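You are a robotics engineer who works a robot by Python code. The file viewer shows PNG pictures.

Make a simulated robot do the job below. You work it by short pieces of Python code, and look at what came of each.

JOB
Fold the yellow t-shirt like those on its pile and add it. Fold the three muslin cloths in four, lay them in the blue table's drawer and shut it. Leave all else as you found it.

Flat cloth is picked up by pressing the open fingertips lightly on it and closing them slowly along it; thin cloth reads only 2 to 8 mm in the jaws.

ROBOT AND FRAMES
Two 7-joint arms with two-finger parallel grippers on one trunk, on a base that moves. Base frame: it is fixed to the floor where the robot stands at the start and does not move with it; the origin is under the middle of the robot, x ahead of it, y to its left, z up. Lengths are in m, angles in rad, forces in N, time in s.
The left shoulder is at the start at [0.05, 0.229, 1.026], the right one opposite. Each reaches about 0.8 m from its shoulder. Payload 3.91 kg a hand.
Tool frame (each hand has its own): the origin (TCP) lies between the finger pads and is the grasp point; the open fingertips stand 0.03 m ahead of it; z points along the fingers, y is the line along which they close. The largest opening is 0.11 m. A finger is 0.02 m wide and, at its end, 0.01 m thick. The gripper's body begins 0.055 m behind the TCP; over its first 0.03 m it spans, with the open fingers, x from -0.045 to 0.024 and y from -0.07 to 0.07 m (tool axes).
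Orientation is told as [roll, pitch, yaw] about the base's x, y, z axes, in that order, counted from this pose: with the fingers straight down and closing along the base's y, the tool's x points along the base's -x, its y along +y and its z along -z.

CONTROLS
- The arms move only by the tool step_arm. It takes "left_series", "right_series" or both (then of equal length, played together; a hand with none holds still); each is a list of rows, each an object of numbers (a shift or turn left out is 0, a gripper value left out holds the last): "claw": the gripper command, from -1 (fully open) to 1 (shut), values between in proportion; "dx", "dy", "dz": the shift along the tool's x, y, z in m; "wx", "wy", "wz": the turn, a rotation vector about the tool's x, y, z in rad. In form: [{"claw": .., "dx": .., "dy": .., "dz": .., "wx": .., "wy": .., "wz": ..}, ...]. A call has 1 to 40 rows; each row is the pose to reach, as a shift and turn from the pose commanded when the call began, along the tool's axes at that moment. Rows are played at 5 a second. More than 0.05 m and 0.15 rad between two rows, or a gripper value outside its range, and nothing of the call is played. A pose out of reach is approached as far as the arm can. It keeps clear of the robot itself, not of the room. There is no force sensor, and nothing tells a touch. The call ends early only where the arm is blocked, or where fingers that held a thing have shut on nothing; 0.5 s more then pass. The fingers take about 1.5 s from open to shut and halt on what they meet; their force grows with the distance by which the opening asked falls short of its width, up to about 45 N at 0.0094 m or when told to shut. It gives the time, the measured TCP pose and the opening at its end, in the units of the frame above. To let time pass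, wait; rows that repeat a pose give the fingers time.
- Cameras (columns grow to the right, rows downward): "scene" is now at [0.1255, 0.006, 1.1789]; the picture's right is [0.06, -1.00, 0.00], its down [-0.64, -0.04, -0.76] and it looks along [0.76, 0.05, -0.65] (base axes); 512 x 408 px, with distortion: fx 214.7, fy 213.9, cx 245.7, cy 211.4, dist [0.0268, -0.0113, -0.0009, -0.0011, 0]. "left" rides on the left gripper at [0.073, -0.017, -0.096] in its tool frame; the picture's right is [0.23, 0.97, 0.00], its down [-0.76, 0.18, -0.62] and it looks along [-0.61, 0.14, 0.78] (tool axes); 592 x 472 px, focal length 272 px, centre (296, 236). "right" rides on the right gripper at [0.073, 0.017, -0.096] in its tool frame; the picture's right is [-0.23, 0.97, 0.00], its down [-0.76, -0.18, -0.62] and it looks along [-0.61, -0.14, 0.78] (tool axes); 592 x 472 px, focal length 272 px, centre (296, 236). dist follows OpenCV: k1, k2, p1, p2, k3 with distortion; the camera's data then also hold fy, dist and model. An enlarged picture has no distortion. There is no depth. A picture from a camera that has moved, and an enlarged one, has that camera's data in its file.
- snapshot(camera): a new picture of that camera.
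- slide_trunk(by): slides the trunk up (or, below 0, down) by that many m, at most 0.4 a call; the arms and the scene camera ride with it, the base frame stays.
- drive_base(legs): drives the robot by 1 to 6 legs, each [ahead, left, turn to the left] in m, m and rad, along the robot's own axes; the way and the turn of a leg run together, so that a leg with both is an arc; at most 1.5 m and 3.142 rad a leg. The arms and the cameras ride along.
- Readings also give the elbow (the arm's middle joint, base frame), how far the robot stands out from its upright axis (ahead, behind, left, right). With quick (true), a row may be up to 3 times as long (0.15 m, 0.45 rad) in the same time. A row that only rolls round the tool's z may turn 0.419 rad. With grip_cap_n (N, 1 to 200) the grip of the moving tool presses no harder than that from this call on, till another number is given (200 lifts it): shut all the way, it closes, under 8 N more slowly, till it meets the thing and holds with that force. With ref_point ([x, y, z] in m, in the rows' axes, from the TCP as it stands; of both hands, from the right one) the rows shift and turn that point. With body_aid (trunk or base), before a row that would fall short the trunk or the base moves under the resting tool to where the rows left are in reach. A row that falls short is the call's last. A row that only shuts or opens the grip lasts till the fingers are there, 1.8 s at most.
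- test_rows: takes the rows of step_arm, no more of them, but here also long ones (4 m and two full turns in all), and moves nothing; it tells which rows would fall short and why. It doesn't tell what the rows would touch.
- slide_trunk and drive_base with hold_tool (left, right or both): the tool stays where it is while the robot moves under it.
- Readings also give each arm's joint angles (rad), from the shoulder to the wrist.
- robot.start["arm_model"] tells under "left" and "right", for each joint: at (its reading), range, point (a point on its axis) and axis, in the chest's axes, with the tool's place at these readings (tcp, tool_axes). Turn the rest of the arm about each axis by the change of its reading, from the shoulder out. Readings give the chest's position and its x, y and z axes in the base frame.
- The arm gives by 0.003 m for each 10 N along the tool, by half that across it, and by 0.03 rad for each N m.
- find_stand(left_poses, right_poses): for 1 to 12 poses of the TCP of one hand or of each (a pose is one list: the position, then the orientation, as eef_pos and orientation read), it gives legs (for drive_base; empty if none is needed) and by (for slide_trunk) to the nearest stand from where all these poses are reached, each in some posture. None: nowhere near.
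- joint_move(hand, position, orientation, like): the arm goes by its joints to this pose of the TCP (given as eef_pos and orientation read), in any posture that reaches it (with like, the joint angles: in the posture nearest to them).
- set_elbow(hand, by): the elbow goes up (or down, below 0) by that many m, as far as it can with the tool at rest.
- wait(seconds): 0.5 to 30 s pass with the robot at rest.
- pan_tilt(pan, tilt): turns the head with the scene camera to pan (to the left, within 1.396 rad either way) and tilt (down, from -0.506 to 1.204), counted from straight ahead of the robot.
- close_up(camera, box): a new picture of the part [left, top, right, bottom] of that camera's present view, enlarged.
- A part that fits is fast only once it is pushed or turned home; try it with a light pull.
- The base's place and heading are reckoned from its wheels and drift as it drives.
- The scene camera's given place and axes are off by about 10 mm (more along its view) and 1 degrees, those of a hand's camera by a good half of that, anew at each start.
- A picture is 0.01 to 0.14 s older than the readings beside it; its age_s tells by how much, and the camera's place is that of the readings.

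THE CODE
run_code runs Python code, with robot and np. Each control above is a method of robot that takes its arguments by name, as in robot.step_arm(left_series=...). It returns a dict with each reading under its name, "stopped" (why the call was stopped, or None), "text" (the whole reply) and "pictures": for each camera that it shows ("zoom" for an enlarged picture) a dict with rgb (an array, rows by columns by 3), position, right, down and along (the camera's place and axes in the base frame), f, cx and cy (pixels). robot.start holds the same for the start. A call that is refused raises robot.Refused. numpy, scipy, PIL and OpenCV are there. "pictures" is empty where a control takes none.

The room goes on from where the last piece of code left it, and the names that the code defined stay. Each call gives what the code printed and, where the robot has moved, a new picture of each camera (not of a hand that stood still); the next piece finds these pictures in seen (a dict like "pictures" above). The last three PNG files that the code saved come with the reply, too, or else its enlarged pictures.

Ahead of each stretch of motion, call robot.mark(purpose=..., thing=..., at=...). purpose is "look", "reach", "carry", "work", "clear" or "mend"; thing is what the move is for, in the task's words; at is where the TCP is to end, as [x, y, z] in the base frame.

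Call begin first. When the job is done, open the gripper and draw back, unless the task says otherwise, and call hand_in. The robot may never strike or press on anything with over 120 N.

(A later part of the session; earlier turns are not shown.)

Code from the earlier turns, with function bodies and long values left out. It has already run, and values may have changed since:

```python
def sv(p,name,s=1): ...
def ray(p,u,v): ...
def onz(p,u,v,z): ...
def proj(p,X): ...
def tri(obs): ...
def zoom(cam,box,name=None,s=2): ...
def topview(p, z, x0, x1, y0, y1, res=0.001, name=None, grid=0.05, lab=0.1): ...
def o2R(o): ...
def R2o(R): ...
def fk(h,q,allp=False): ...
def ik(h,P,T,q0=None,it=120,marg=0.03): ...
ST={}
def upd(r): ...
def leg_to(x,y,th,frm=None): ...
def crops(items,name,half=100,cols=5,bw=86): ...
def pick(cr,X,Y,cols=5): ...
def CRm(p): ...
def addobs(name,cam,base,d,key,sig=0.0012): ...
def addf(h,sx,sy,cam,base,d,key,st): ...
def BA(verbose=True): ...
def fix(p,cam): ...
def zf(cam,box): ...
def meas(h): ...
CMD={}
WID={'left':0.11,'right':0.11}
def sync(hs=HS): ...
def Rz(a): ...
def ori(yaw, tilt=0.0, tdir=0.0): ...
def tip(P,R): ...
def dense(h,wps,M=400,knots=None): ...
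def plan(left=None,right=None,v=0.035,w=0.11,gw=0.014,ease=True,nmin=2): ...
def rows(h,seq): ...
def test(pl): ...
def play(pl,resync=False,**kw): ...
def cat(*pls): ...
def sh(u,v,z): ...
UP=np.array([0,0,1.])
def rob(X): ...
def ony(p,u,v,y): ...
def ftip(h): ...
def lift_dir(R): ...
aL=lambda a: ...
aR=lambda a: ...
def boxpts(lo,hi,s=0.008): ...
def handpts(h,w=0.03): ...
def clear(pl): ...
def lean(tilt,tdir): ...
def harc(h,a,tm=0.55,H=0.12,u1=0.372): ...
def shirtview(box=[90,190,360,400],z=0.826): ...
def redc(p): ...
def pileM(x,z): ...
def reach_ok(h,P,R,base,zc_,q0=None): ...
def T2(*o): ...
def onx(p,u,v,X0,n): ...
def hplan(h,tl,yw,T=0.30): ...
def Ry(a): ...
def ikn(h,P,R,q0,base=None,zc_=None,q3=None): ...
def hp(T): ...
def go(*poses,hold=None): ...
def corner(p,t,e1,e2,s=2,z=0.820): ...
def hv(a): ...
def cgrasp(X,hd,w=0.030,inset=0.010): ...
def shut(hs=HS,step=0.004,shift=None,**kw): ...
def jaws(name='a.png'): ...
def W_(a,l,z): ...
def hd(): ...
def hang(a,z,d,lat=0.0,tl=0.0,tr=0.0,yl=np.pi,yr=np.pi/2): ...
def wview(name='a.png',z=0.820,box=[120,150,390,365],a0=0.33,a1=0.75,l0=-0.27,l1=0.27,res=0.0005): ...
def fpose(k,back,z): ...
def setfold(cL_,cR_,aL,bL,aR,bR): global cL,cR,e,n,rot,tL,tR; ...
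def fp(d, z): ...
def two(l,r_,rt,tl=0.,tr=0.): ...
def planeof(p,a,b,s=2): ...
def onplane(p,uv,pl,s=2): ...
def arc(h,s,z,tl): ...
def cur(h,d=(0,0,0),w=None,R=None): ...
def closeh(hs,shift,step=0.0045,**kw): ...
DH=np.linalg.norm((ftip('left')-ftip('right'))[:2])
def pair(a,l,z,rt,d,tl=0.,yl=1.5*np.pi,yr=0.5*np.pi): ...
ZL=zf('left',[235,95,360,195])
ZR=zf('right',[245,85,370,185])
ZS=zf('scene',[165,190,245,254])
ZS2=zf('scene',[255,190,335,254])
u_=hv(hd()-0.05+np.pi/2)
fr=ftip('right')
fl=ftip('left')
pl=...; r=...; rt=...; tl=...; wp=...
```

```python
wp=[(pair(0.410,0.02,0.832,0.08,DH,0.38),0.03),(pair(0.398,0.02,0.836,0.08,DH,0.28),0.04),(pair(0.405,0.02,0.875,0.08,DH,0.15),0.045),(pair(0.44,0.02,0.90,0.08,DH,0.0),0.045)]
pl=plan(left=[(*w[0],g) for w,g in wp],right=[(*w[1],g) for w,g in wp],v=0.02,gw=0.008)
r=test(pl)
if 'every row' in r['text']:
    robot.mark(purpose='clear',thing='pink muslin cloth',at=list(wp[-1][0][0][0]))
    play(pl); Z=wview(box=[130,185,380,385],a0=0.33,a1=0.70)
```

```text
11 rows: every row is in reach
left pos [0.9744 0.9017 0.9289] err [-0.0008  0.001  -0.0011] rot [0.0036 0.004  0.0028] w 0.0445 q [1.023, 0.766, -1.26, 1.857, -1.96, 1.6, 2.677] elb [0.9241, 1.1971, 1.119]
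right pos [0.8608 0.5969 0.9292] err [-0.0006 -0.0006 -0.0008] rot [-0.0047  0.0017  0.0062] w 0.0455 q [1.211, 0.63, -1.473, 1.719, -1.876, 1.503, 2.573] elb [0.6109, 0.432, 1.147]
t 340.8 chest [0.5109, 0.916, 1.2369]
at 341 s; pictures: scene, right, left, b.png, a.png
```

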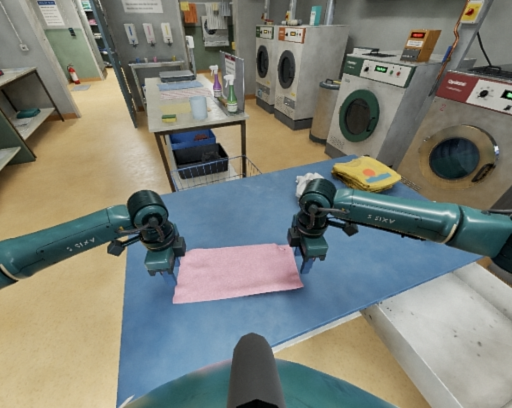

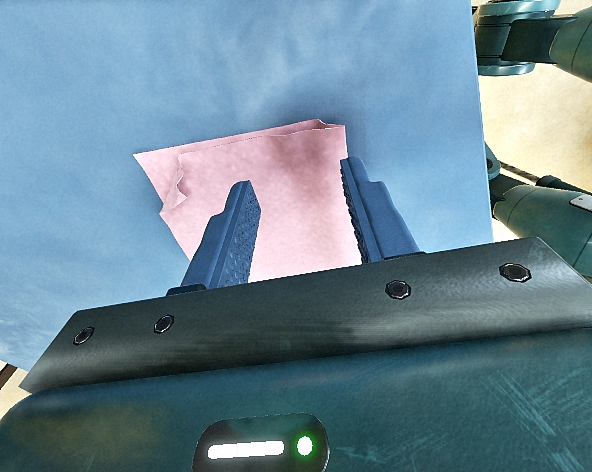

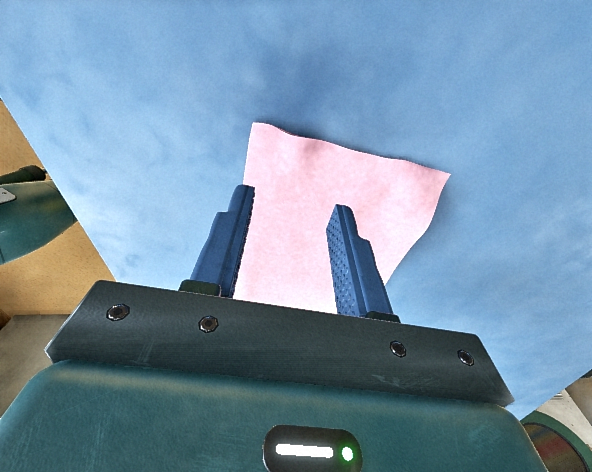

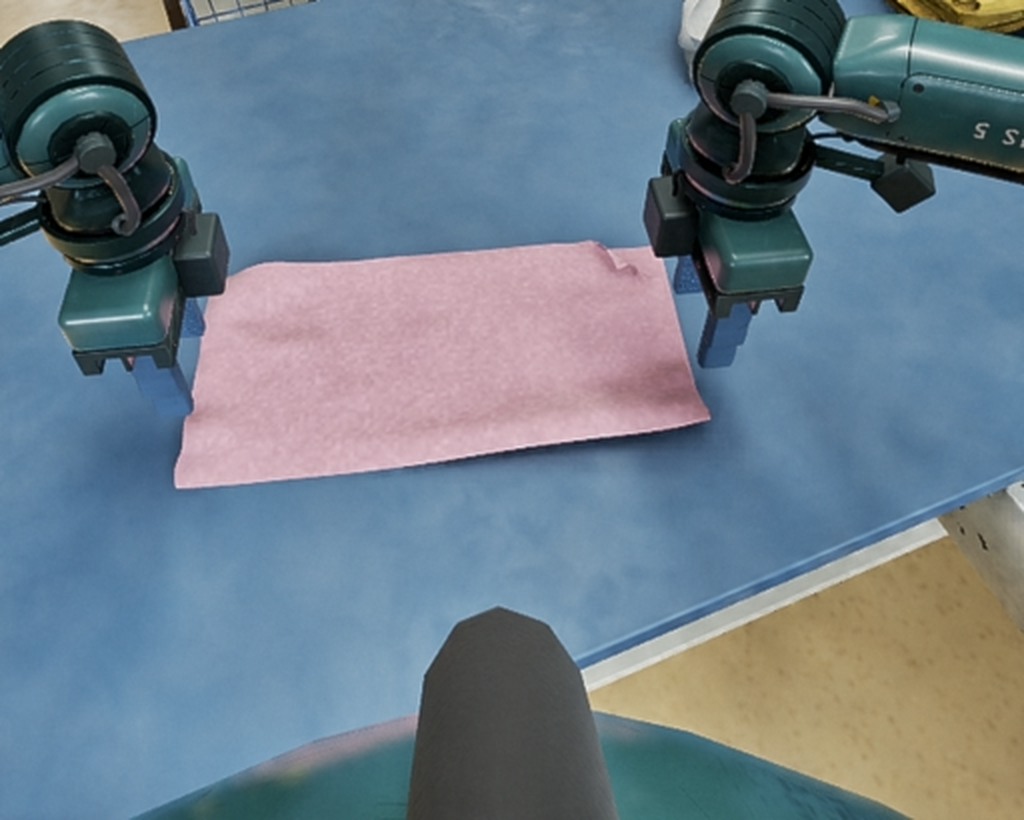

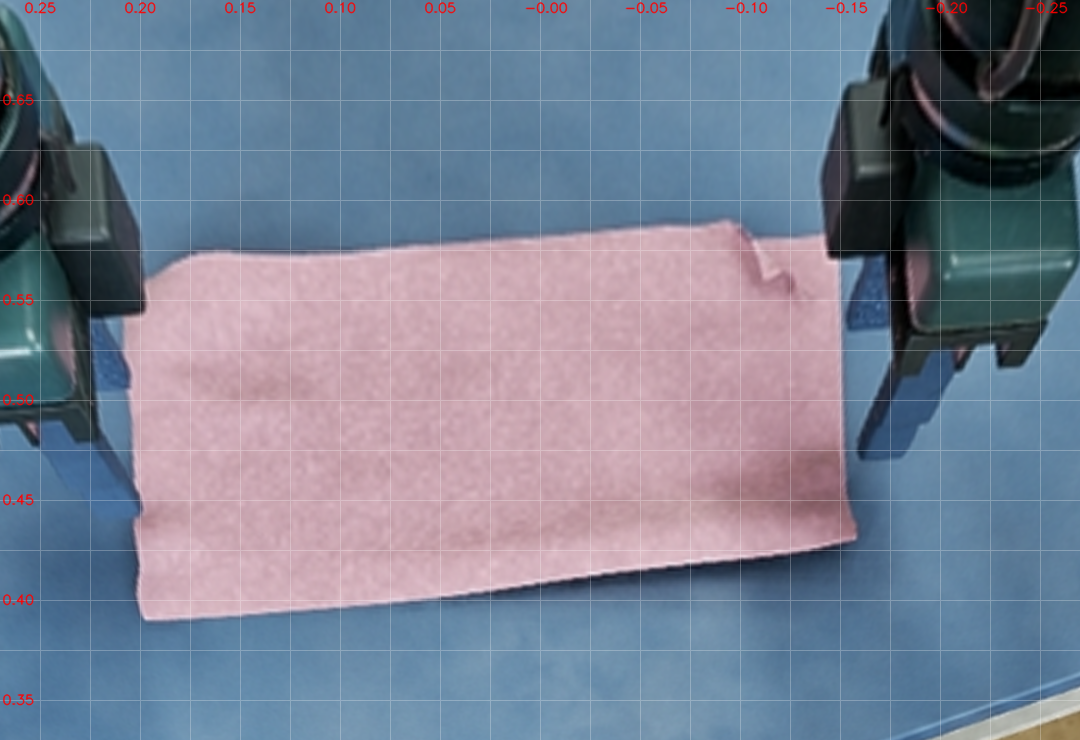

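```python
ZR=zf('right',[120,135,230,223]); sv(ZR,'a.png',2)
ZS=zf('scene',[262,232,306,267]); sv(ZS,'b.png',2)
ZR2=zf('right',[255,95,365,183]); sv(ZR2,'c.png',2)
```

```text
at 341 s; pictures: a.png, b.png, c.png
```

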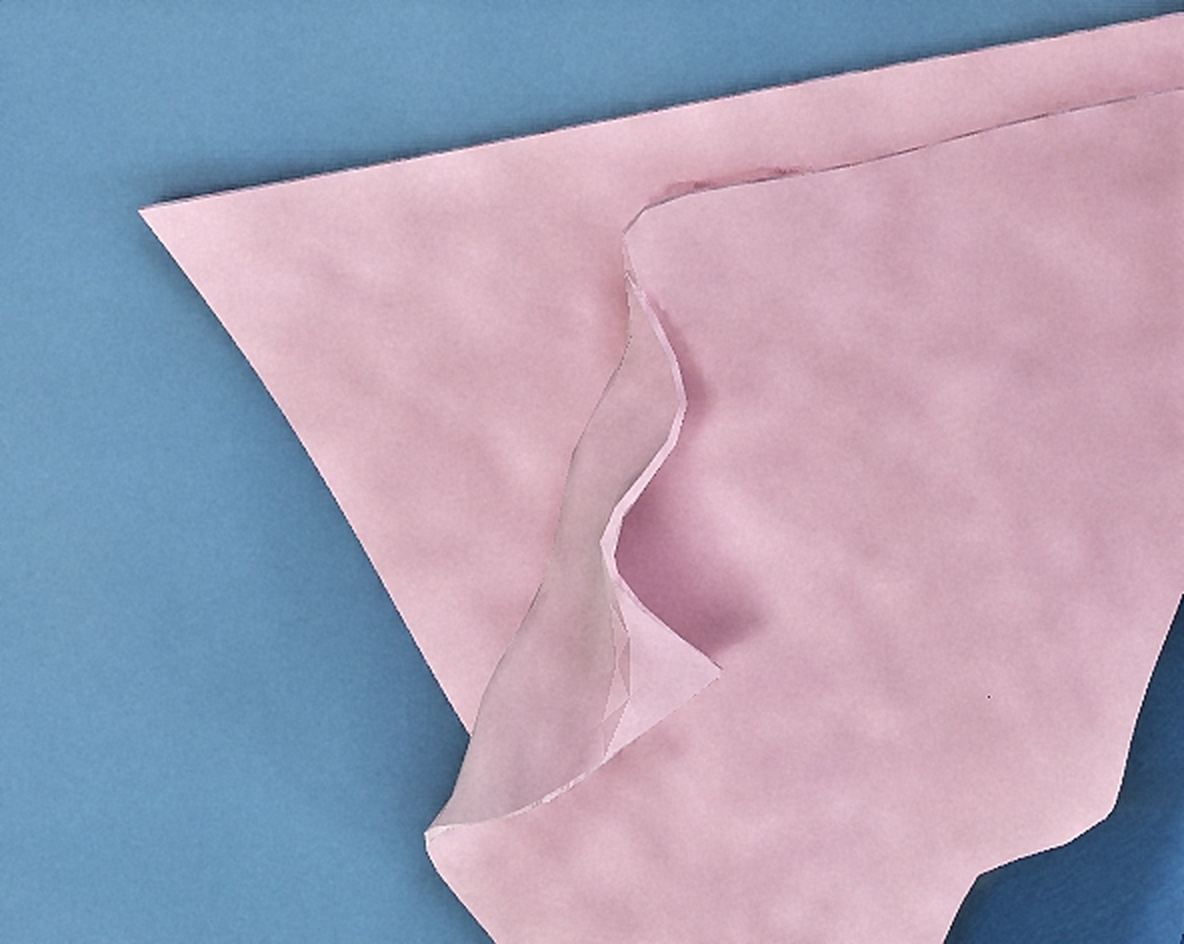

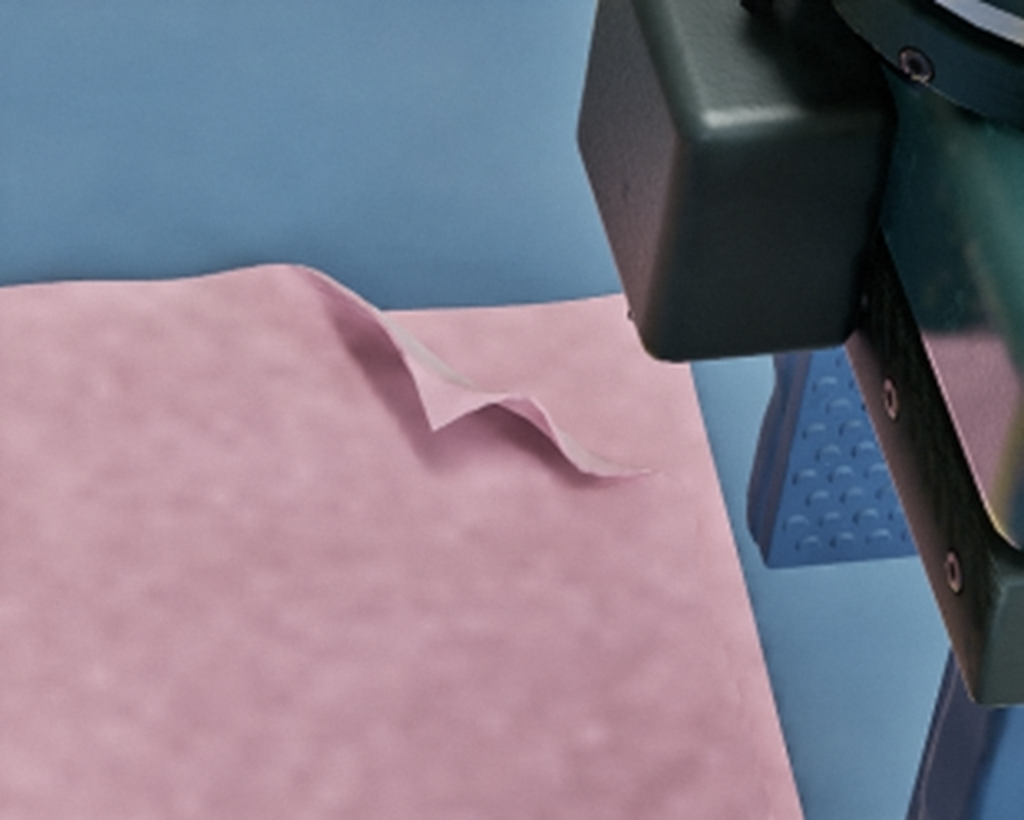

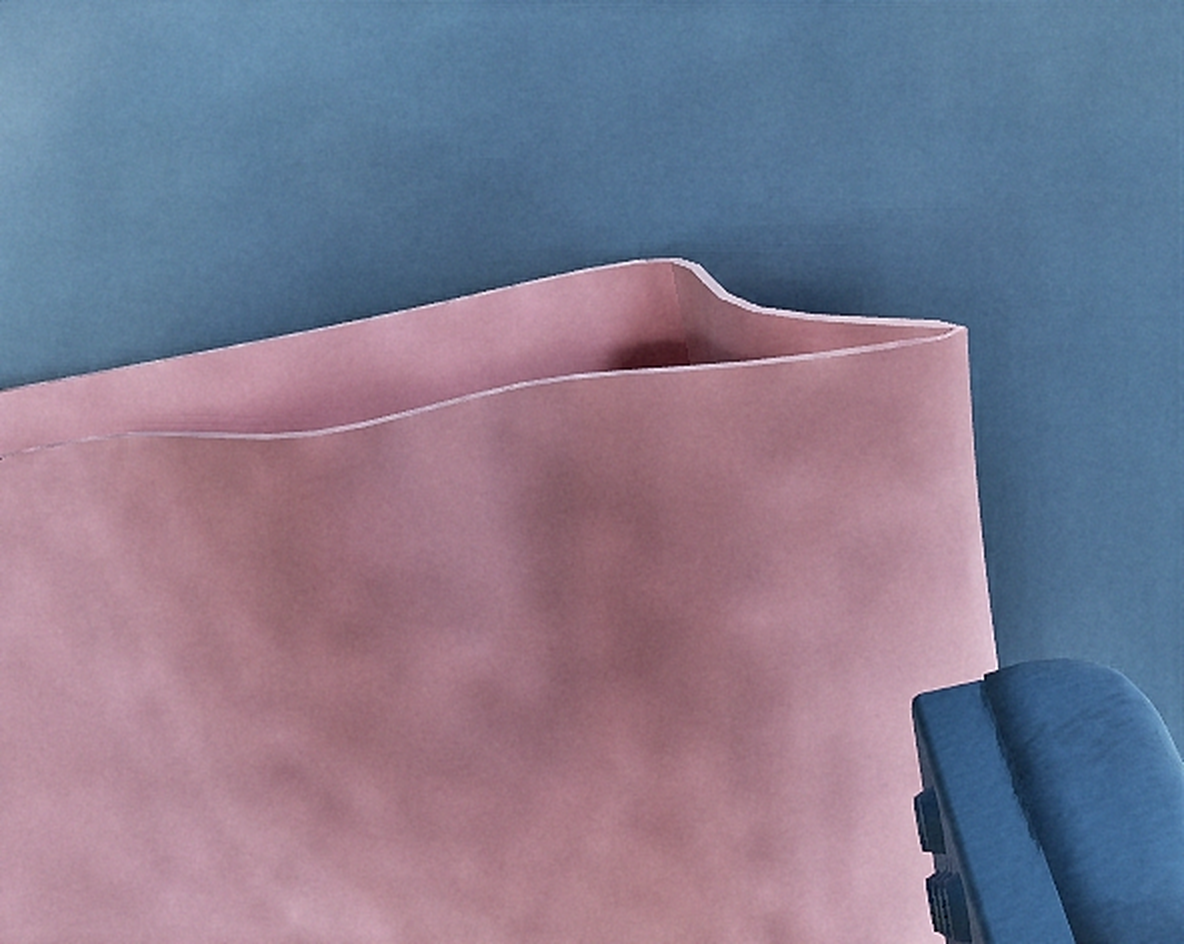

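```python
for nm,a,b in[('tip',(722,672),(435,430)),('hump',(600,545),(520,398)),('end1',(625,235),(650,472)),('end2',(428,835),(300,265))]:
    print(nm,rob(T2((ZR,*a,2),(ZS,*b,2))))
pL=fix(seen['left'],'left'); pR=fix(seen['right'],'right')
print('far right bottom',rob(onz(ZR,138/2,210/2,0.820)))
print('near right',rob(T2((ZR2,966,328,2),(Z,711,418,2))))
print('near left',rob(T2((pL,253,123,1),(Z,177,488,2))))
print('far left',rob(onz(pL,451,174,0.824)))
```

```text
[0.963  0.5844 0.8306] [0.0002 0.0002]
tip [ 0.5505 -0.1101  0.8306]
[0.9617 0.5716 0.8317] [0.0001 0.0001]
hump [ 0.5548 -0.1223  0.8317]
[0.9488 0.5571 0.8208] [0.0005 0.0005]
end1 [ 0.5492 -0.1408  0.8208]
[0.9995 0.5829 0.825 ] [0.0002 0.0002]
end2 [ 0.5842 -0.0959  0.825 ]
far right bottom [ 0.5837 -0.1479  0.82  ]
[0.8266 0.6016 0.8412] [0.0008 0.0008]
near right [ 0.4197 -0.1525  0.8412]
[0.946  0.9306 0.8223] [0.0008 0.0008]
near left [0.388  0.1961 0.8223]
far left [0.5504 0.2088 0.824 ]
at 341 s; pictures: none, as the robot has not moved
```

```python
y2=0.058
Rs=ori(hd()+np.pi-0.66); sd=np.array([np.cos(-0.66),np.sin(-0.66)])
def sw(s,z): a,l=np.array([0.535,-0.098])+sd*s; return tip(W_(a,l,z),Rs)
Rf=ori(hd()+np.pi+y2); Rn=ori(hd()+np.pi+y2,0.28,hd()+y2)
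Pf=tip(W_(0.558,0.029,0.872),Rf); Pn=tip(W_(0.414,0.0225,0.872),Rn)
pl1=plan(right=[(sw(-0.008,0.86),Rs,0.008),(sw(-0.004,0.830),Rs,0.0),(sw(0.004,0.8232),Rs,0.0)],v=0.025,gw=0.012)
test(pl1)
robot.mark(purpose='work',thing='pink muslin cloth',at=list(sw(0.075,0.8225)))
a_=play(pl1)
pl2=plan(right=[(sw(0.03,0.8227),Rs,0.0),(sw(0.060,0.8222),Rs,0.0),(sw(0.075,0.8235),Rs,0.0),(sw(0.080,0.86),Rs,0.0)],v=0.012)
test(pl2); play(pl2)
ZR=zf('right',[200,90,400,250]); sv(ZR,'a.png',1.5); ZS=zf('scene',[250,225,320,281]); sv(ZS,'b.png',1.5)
```

```text
11 rows: every row is in reach
right pos [0.9556 0.5981 0.8519] err [-0.0003 -0.0002 -0.0013] rot [-0.0014  0.0027  0.0074] w 0.0 q [1.182, 0.295, -1.553, 1.098, -1.866, 1.321, 1.489] elb [0.6819, 0.5039, 1.122]
t 343.4 chest [0.5109, 0.916, 1.2369]
11 rows: every row is in reach
right pos [0.9901 0.5305 0.8892] err [-0.0004 -0.0001 -0.0008] rot [-0.0054 -0.0005  0.0064] w 0.0 q [1.262, 0.255, -1.501, 0.82, -1.791, 1.361, 1.234] elb [0.698, 0.51, 1.1462]
t 346.0 chest [0.5109, 0.9159, 1.2369]
at 346 s; pictures: scene, right, a.png, b.png
```

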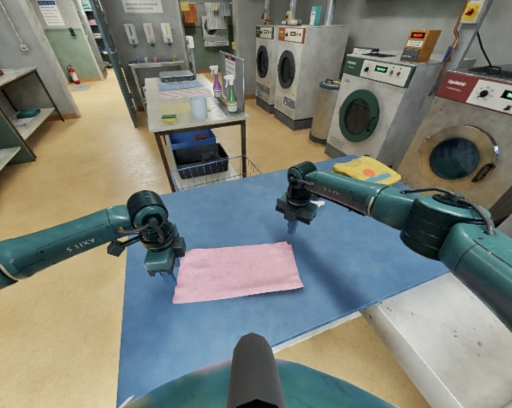

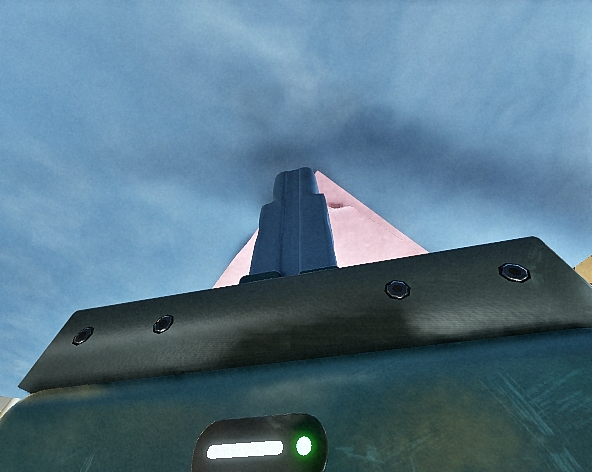

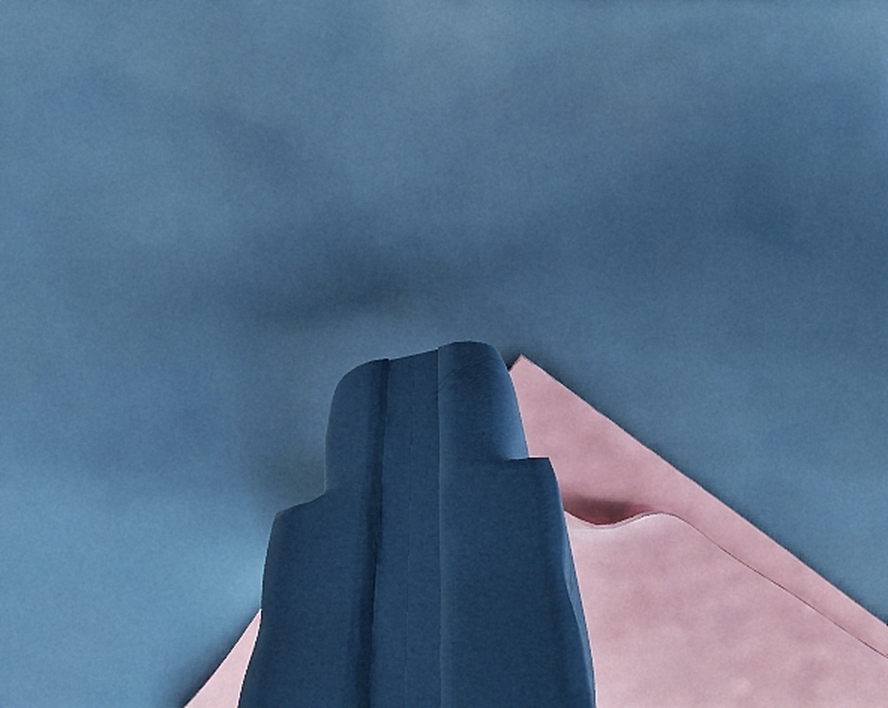

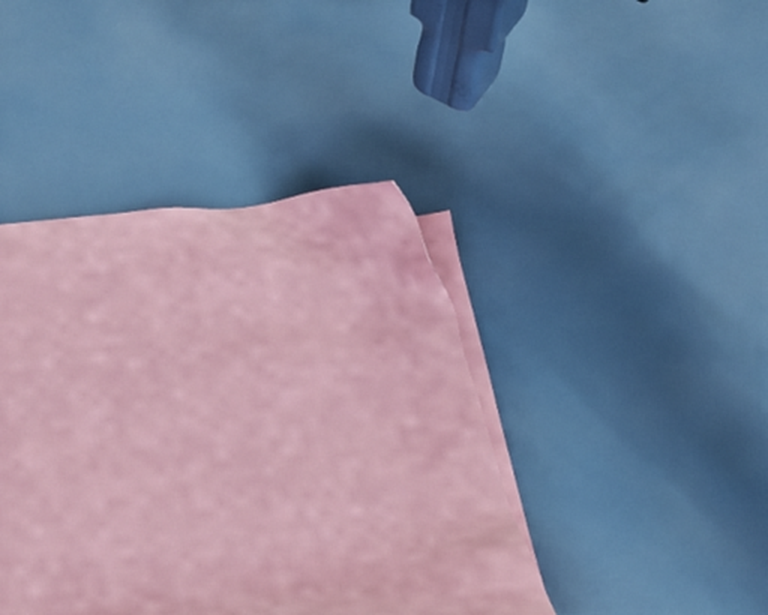

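```python
pl=plan(left=[(tip(W_(0.412,0.09,0.888),Rn),ori(hd()+np.pi+y2+0.35,0.25,hd()+y2),0.052),(Pn,Rn,0.056)],
        right=[(tip(W_(0.575,-0.02,0.885),Rf),ori(hd()+np.pi+y2-0.12),0.045),(Pf,Rf,0.056)],v=0.03,w=0.13)
r=test(pl); c_=clear(pl)
if 'every row' in r['text'] and c_>0.018:
    robot.mark(purpose='reach',thing='pink muslin cloth',at=list(Pf-0.05*UP))
    play(pl); Z=wview(box=[130,185,380,385],a0=0.33,a1=0.70)
```

```text
14 rows: every row is in reach
hand-hand min 0.034 (end 0.034), lowest body z 0.941
left pos [0.8879 0.7653 0.9002] err [-0.0002 -0.0002 -0.0006] rot [ 0.0014 -0.0016  0.003 ] w 0.0565 q [1.162, 0.353, -1.641, 1.852, -2.281, 1.492, 1.618] elb [0.9379, 1.066, 1.118]
right pos [1.0276 0.7071 0.9004] err [-0.0013  0.     -0.0016] rot [-0.0045 -0.0004  0.0024] w 0.055 q [1.283, -0.12, -1.557, 0.686, -1.794, 1.384, 0.766] elb [0.7479, 0.6149, 1.151]
t 349.2 chest [0.511, 0.916, 1.2373]
at 349 s; pictures: scene, right, left, b.png, a.png
```

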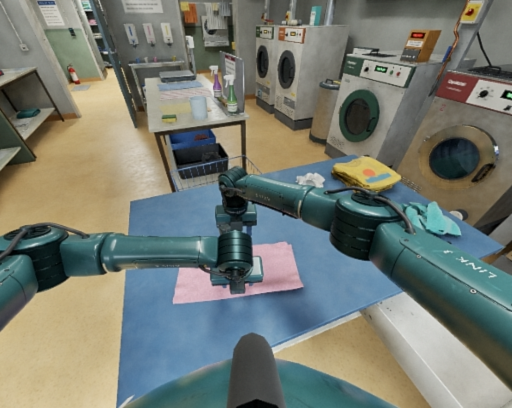

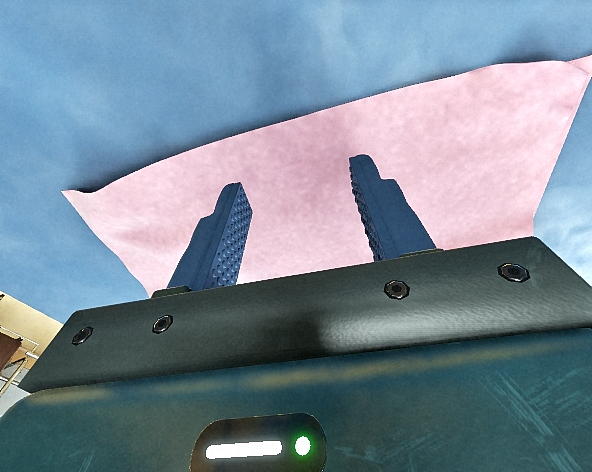

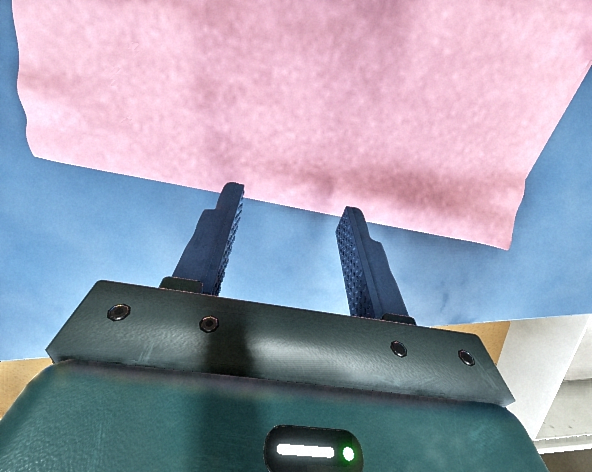

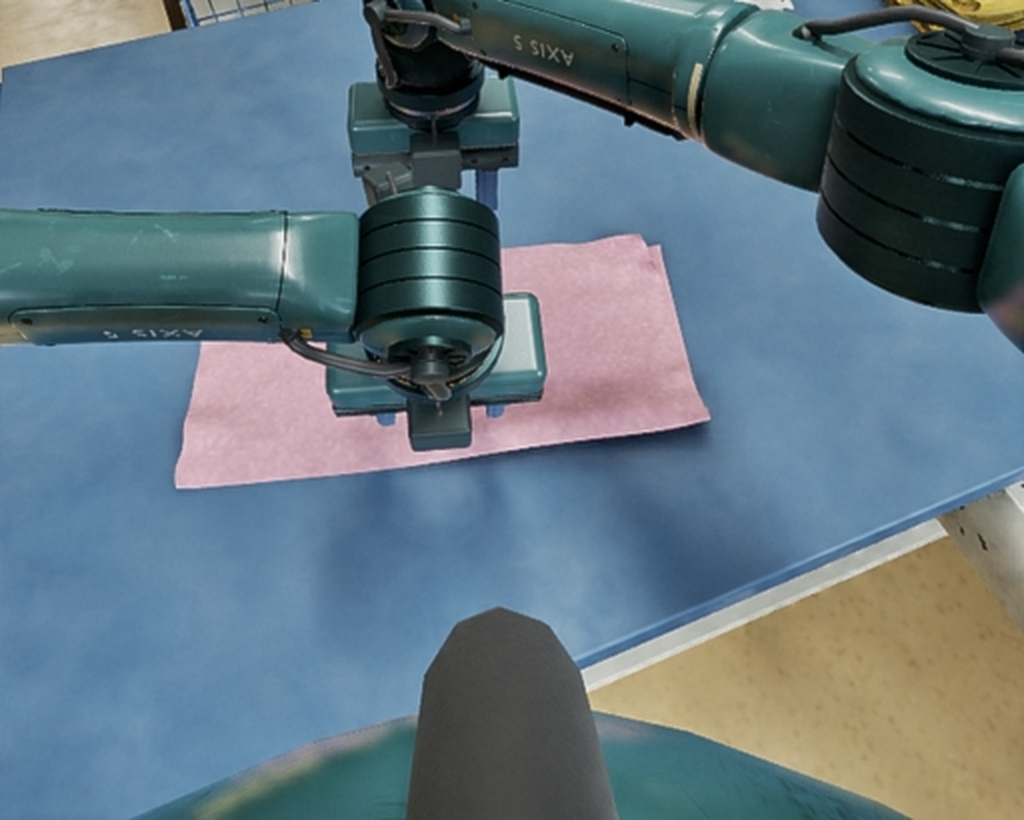

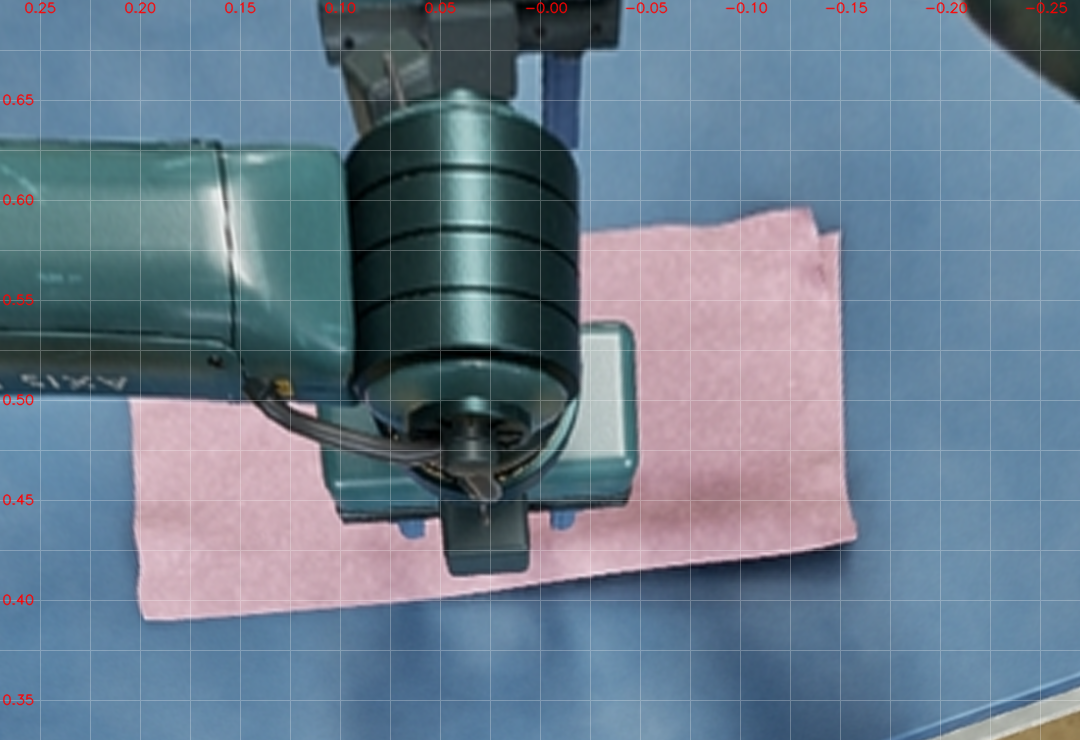

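```python
Pf=tip(W_(0.555,0.029,0.8188),Rf); Pn=tip(W_(0.4175,0.0225,0.8212),Rn)
pl=plan(left=[(Pn+0.012*UP,Rn,0.056),(Pn,Rn,0.056)],right=[(Pf+0.012*UP,Rf,0.056),(Pf,Rf,0.056)],v=0.014)
test(pl); clear(pl); play(pl)
def closen(hs,n_=3):
    return play({h:[(CMD[h][0],CMD[h][1],WID[h]*(1-(k+1)/n_)) for k in range(n_)] for h in hs})
print(rob(meas('left')[0]+0.03*Rn[:,2]),rob(meas('right')[0]+0.03*Rf[:,2]))
```

```text
6 rows: every row is in reach
hand-hand min 0.027 (end 0.027), lowest body z 0.890
left pos [0.8903 0.7639 0.8518] err [-0.001  -0.0001  0.0018] rot [-0.0004 -0.0009  0.0024] w 0.0555 q [1.086, 0.332, -1.689, 1.747, -2.363, 1.396, 1.597] elb [0.9271, 1.0651, 1.0959]
right pos [1.025  0.7084 0.8486] err [-0.0012  0.     -0.0002] rot [-0.0045 -0.0004  0.0044] w 0.055 q [1.197, -0.199, -1.583, 0.504, -1.812, 1.285, 0.679] elb [0.746, 0.642, 1.128]
t 351.1 chest [0.5105, 0.9162, 1.2374]
[0.4167 0.022  0.823 ] [0.5539 0.0285 0.8186]
at 351 s; pictures: scene, right, left
```

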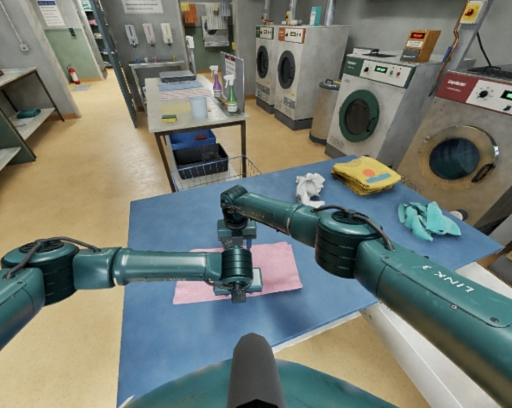

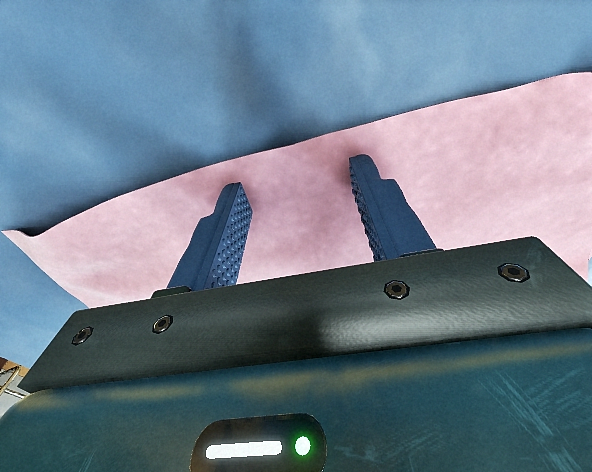

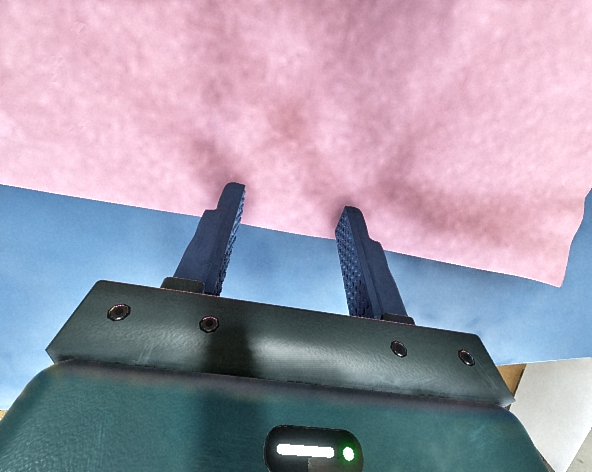

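```python
robot.mark(purpose='work',thing='pink muslin cloth',at=list(Pf))
CMD['right']=(CMD['right'][0],CMD['right'][1])
pl={'left':[(Pn,Rn,w) for w in(0.04,0.022,0.0)],'right':[(Pf-0.001*UP,Rf,w) for w in(0.04,0.022,0.0)]}
play(pl); jaws()
```

```text
left pos [0.8902 0.7641 0.8519] err [-0.0011  0.0001  0.0019] rot [-0.0003  0.0044 -0.0021] w 0.0032 q [1.086, 0.335, -1.686, 1.747, -2.358, 1.393, 1.588] elb [0.928, 1.065, 1.0959]
right pos [1.0255 0.7077 0.8486] err [-0.0007 -0.0007  0.0008] rot [-0.0054 -0.0054  0.0054] w 0.0105 q [1.197, -0.197, -1.585, 0.51, -1.815, 1.279, 0.682] elb [0.746, 0.6409, 1.128]
t 357.5 chest [0.5103, 0.9159, 1.2375]
at 358 s; pictures: scene, right, left, a.png
```

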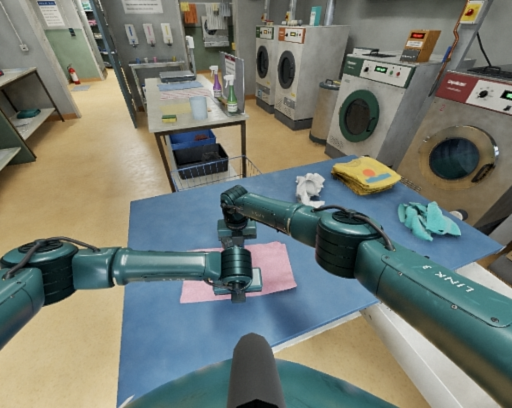

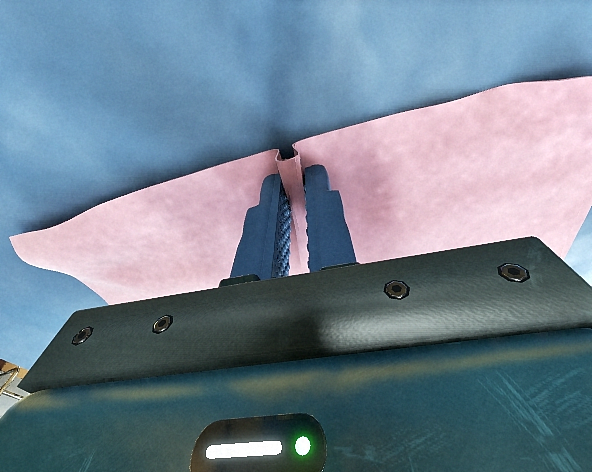

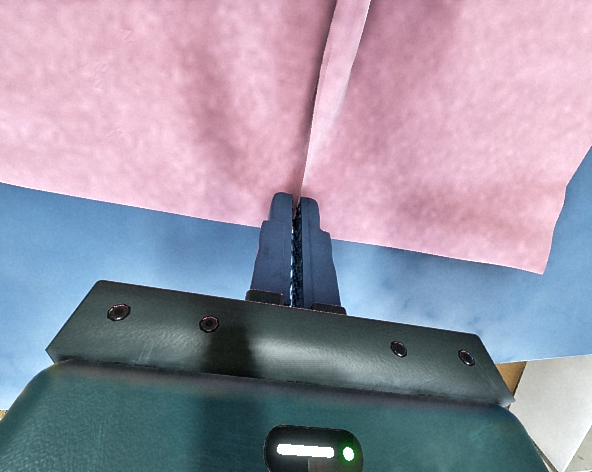

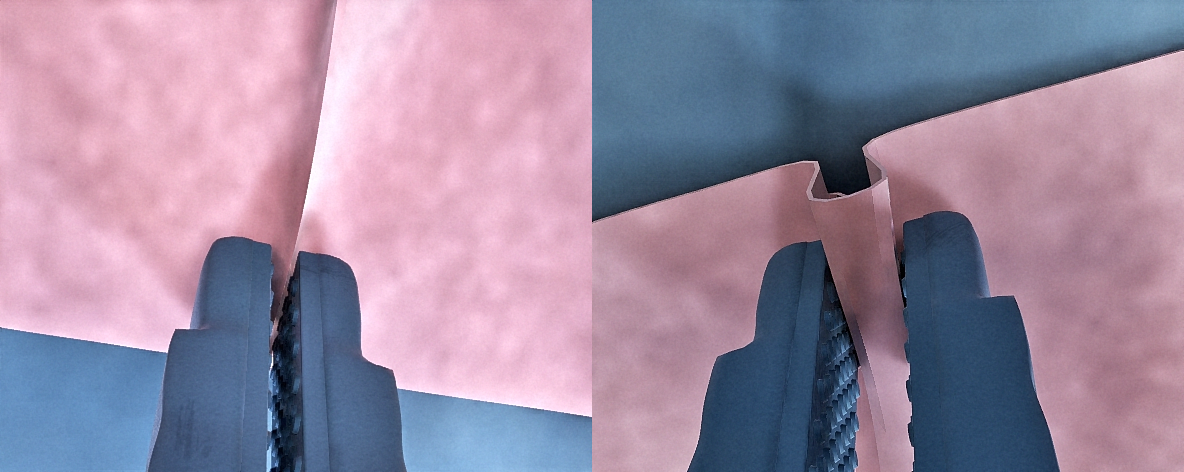

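```python
a_=robot.close_up(camera='right',box=[255,130,330,190]); print(a_['text'][:600]); sv(a_['pictures']['zoom'],'a.png',1.5)
```

```text
7.87 times; it has an f, cx and cy of its own
at 358 s; pictures: a.png
```

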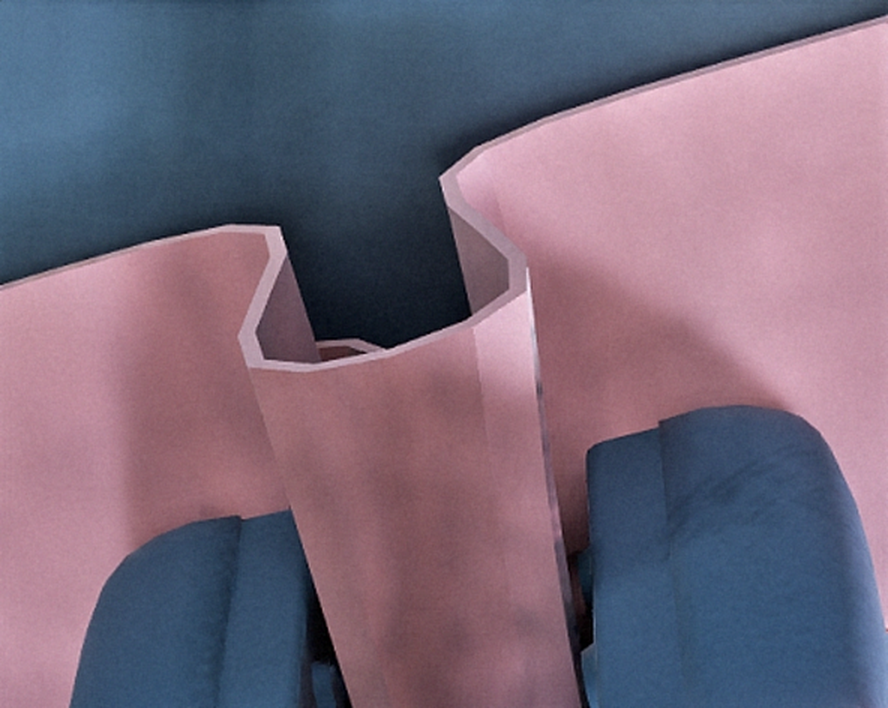

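```python
GN,GF=ftip('left'),ftip('right'); D2=np.linalg.norm((GF-GN)[:2]); print(D2)
def pair2(c_,ang,d,tl=0.,sp=0.28,yl=np.pi,yr=np.pi):
    # c_: world midpoint of the fingertips; ang: world heading from the near (left) to the far (right) hand; tl: lean toward the left of that line
    u_=hv(ang); Lt=lean(tl,ang+np.pi/2); Ra=Lt@ori(ang+yl,sp,ang); Rb=Lt@ori(ang+yr)
    c_=np.array(c_,float); return (tip(c_-u_*d/2+0.002*UP*(sp>0),Ra),Ra),(tip(c_+u_*d/2,Rb),Rb)
c0=(GN+GF)/2; c0[2]=0.819; a0=hd()+y2
wp=[pair2(c0+0.05*UP,a0,D2),pair2(c0+0.13*UP,a0,D2),pair2(c0+0.205*UP,a0-0.05,D2)]
pl=plan(left=[w[0] for w in wp],right=[w[1] for w in wp],v=0.025)
r=test(pl); clear(pl)
if 'every row' in r['text']:
    robot.mark(purpose='work',thing='pink muslin cloth',at=list(wp[-1][1][0]))
    play(pl)
    ZL=zf('left',[200,20,400,220]); ZR=zf('right',[200,40,400,240]); sv(np.hstack([ZL['rgb'],ZR['rgb']]),'a.png',1.3)
```

```text
0.13765355062620085
10 rows: every row is in reach
hand-hand min 0.027 (end 0.027), lowest body z 0.899
left pos [0.8921 0.7661 1.0544] err [-0.0004 -0.0008 -0.0004] rot [0.0007 0.0063 0.0029] w 0.003 q [1.401, 0.37, -1.4, 1.981, -1.951, 1.733, 1.553] elb [0.9579, 1.063, 1.1909]
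right pos [1.0242 0.7062 1.0524] err [-0.0009  0.0003 -0.0016] rot [-0.0024  0.0044  0.0054] w 0.0103 q [1.525, -0.031, -1.456, 0.904, -1.677, 1.639, 0.916] elb [0.7509, 0.583, 1.226]
t 360.6 chest [0.5111, 0.9157, 1.2374]
at 361 s; pictures: scene, right, left, a.png
```

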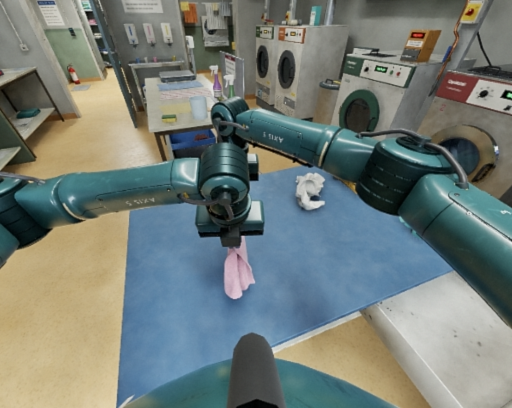

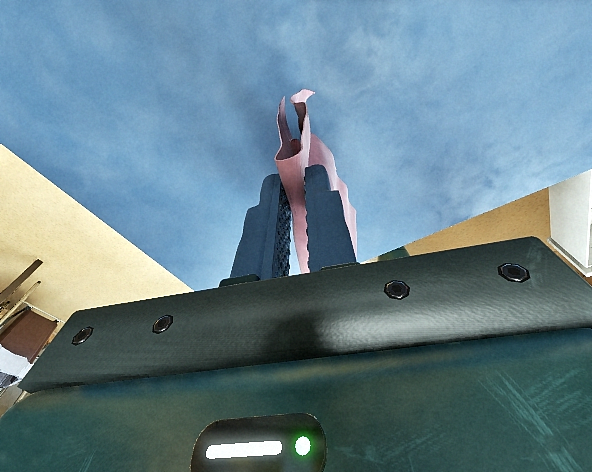

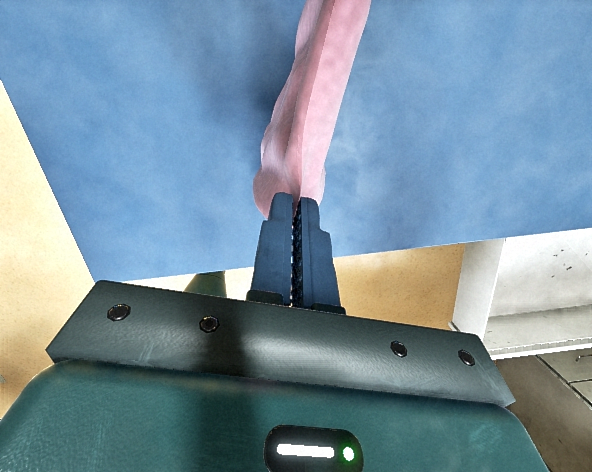

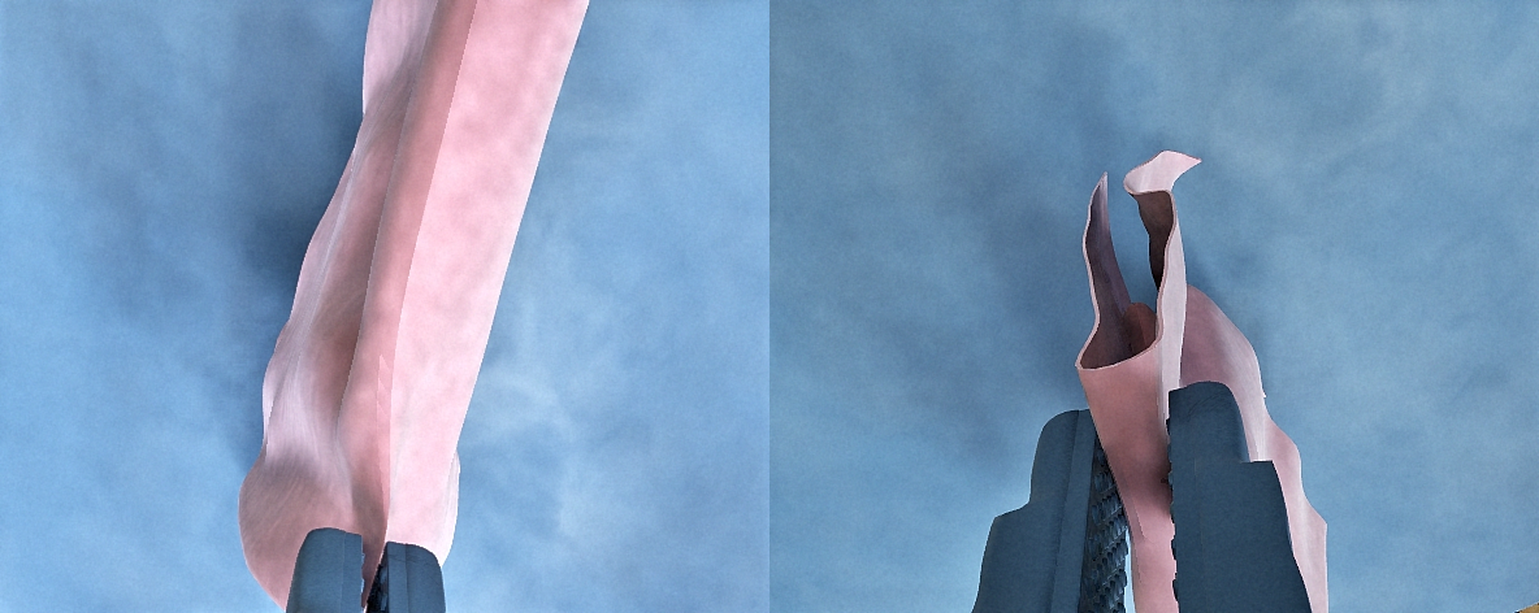

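```python
ZS=zf('scene',[195,235,285,307]); sv(ZS,'b.png',2)
ZR=zf('right',[255,80,365,200]); sv(ZR,'a.png',2)
ZL=zf('left',[230,100,360,230]); sv(ZL,'c.png',2)
```

```text
at 361 s; pictures: b.png, a.png, c.png
```

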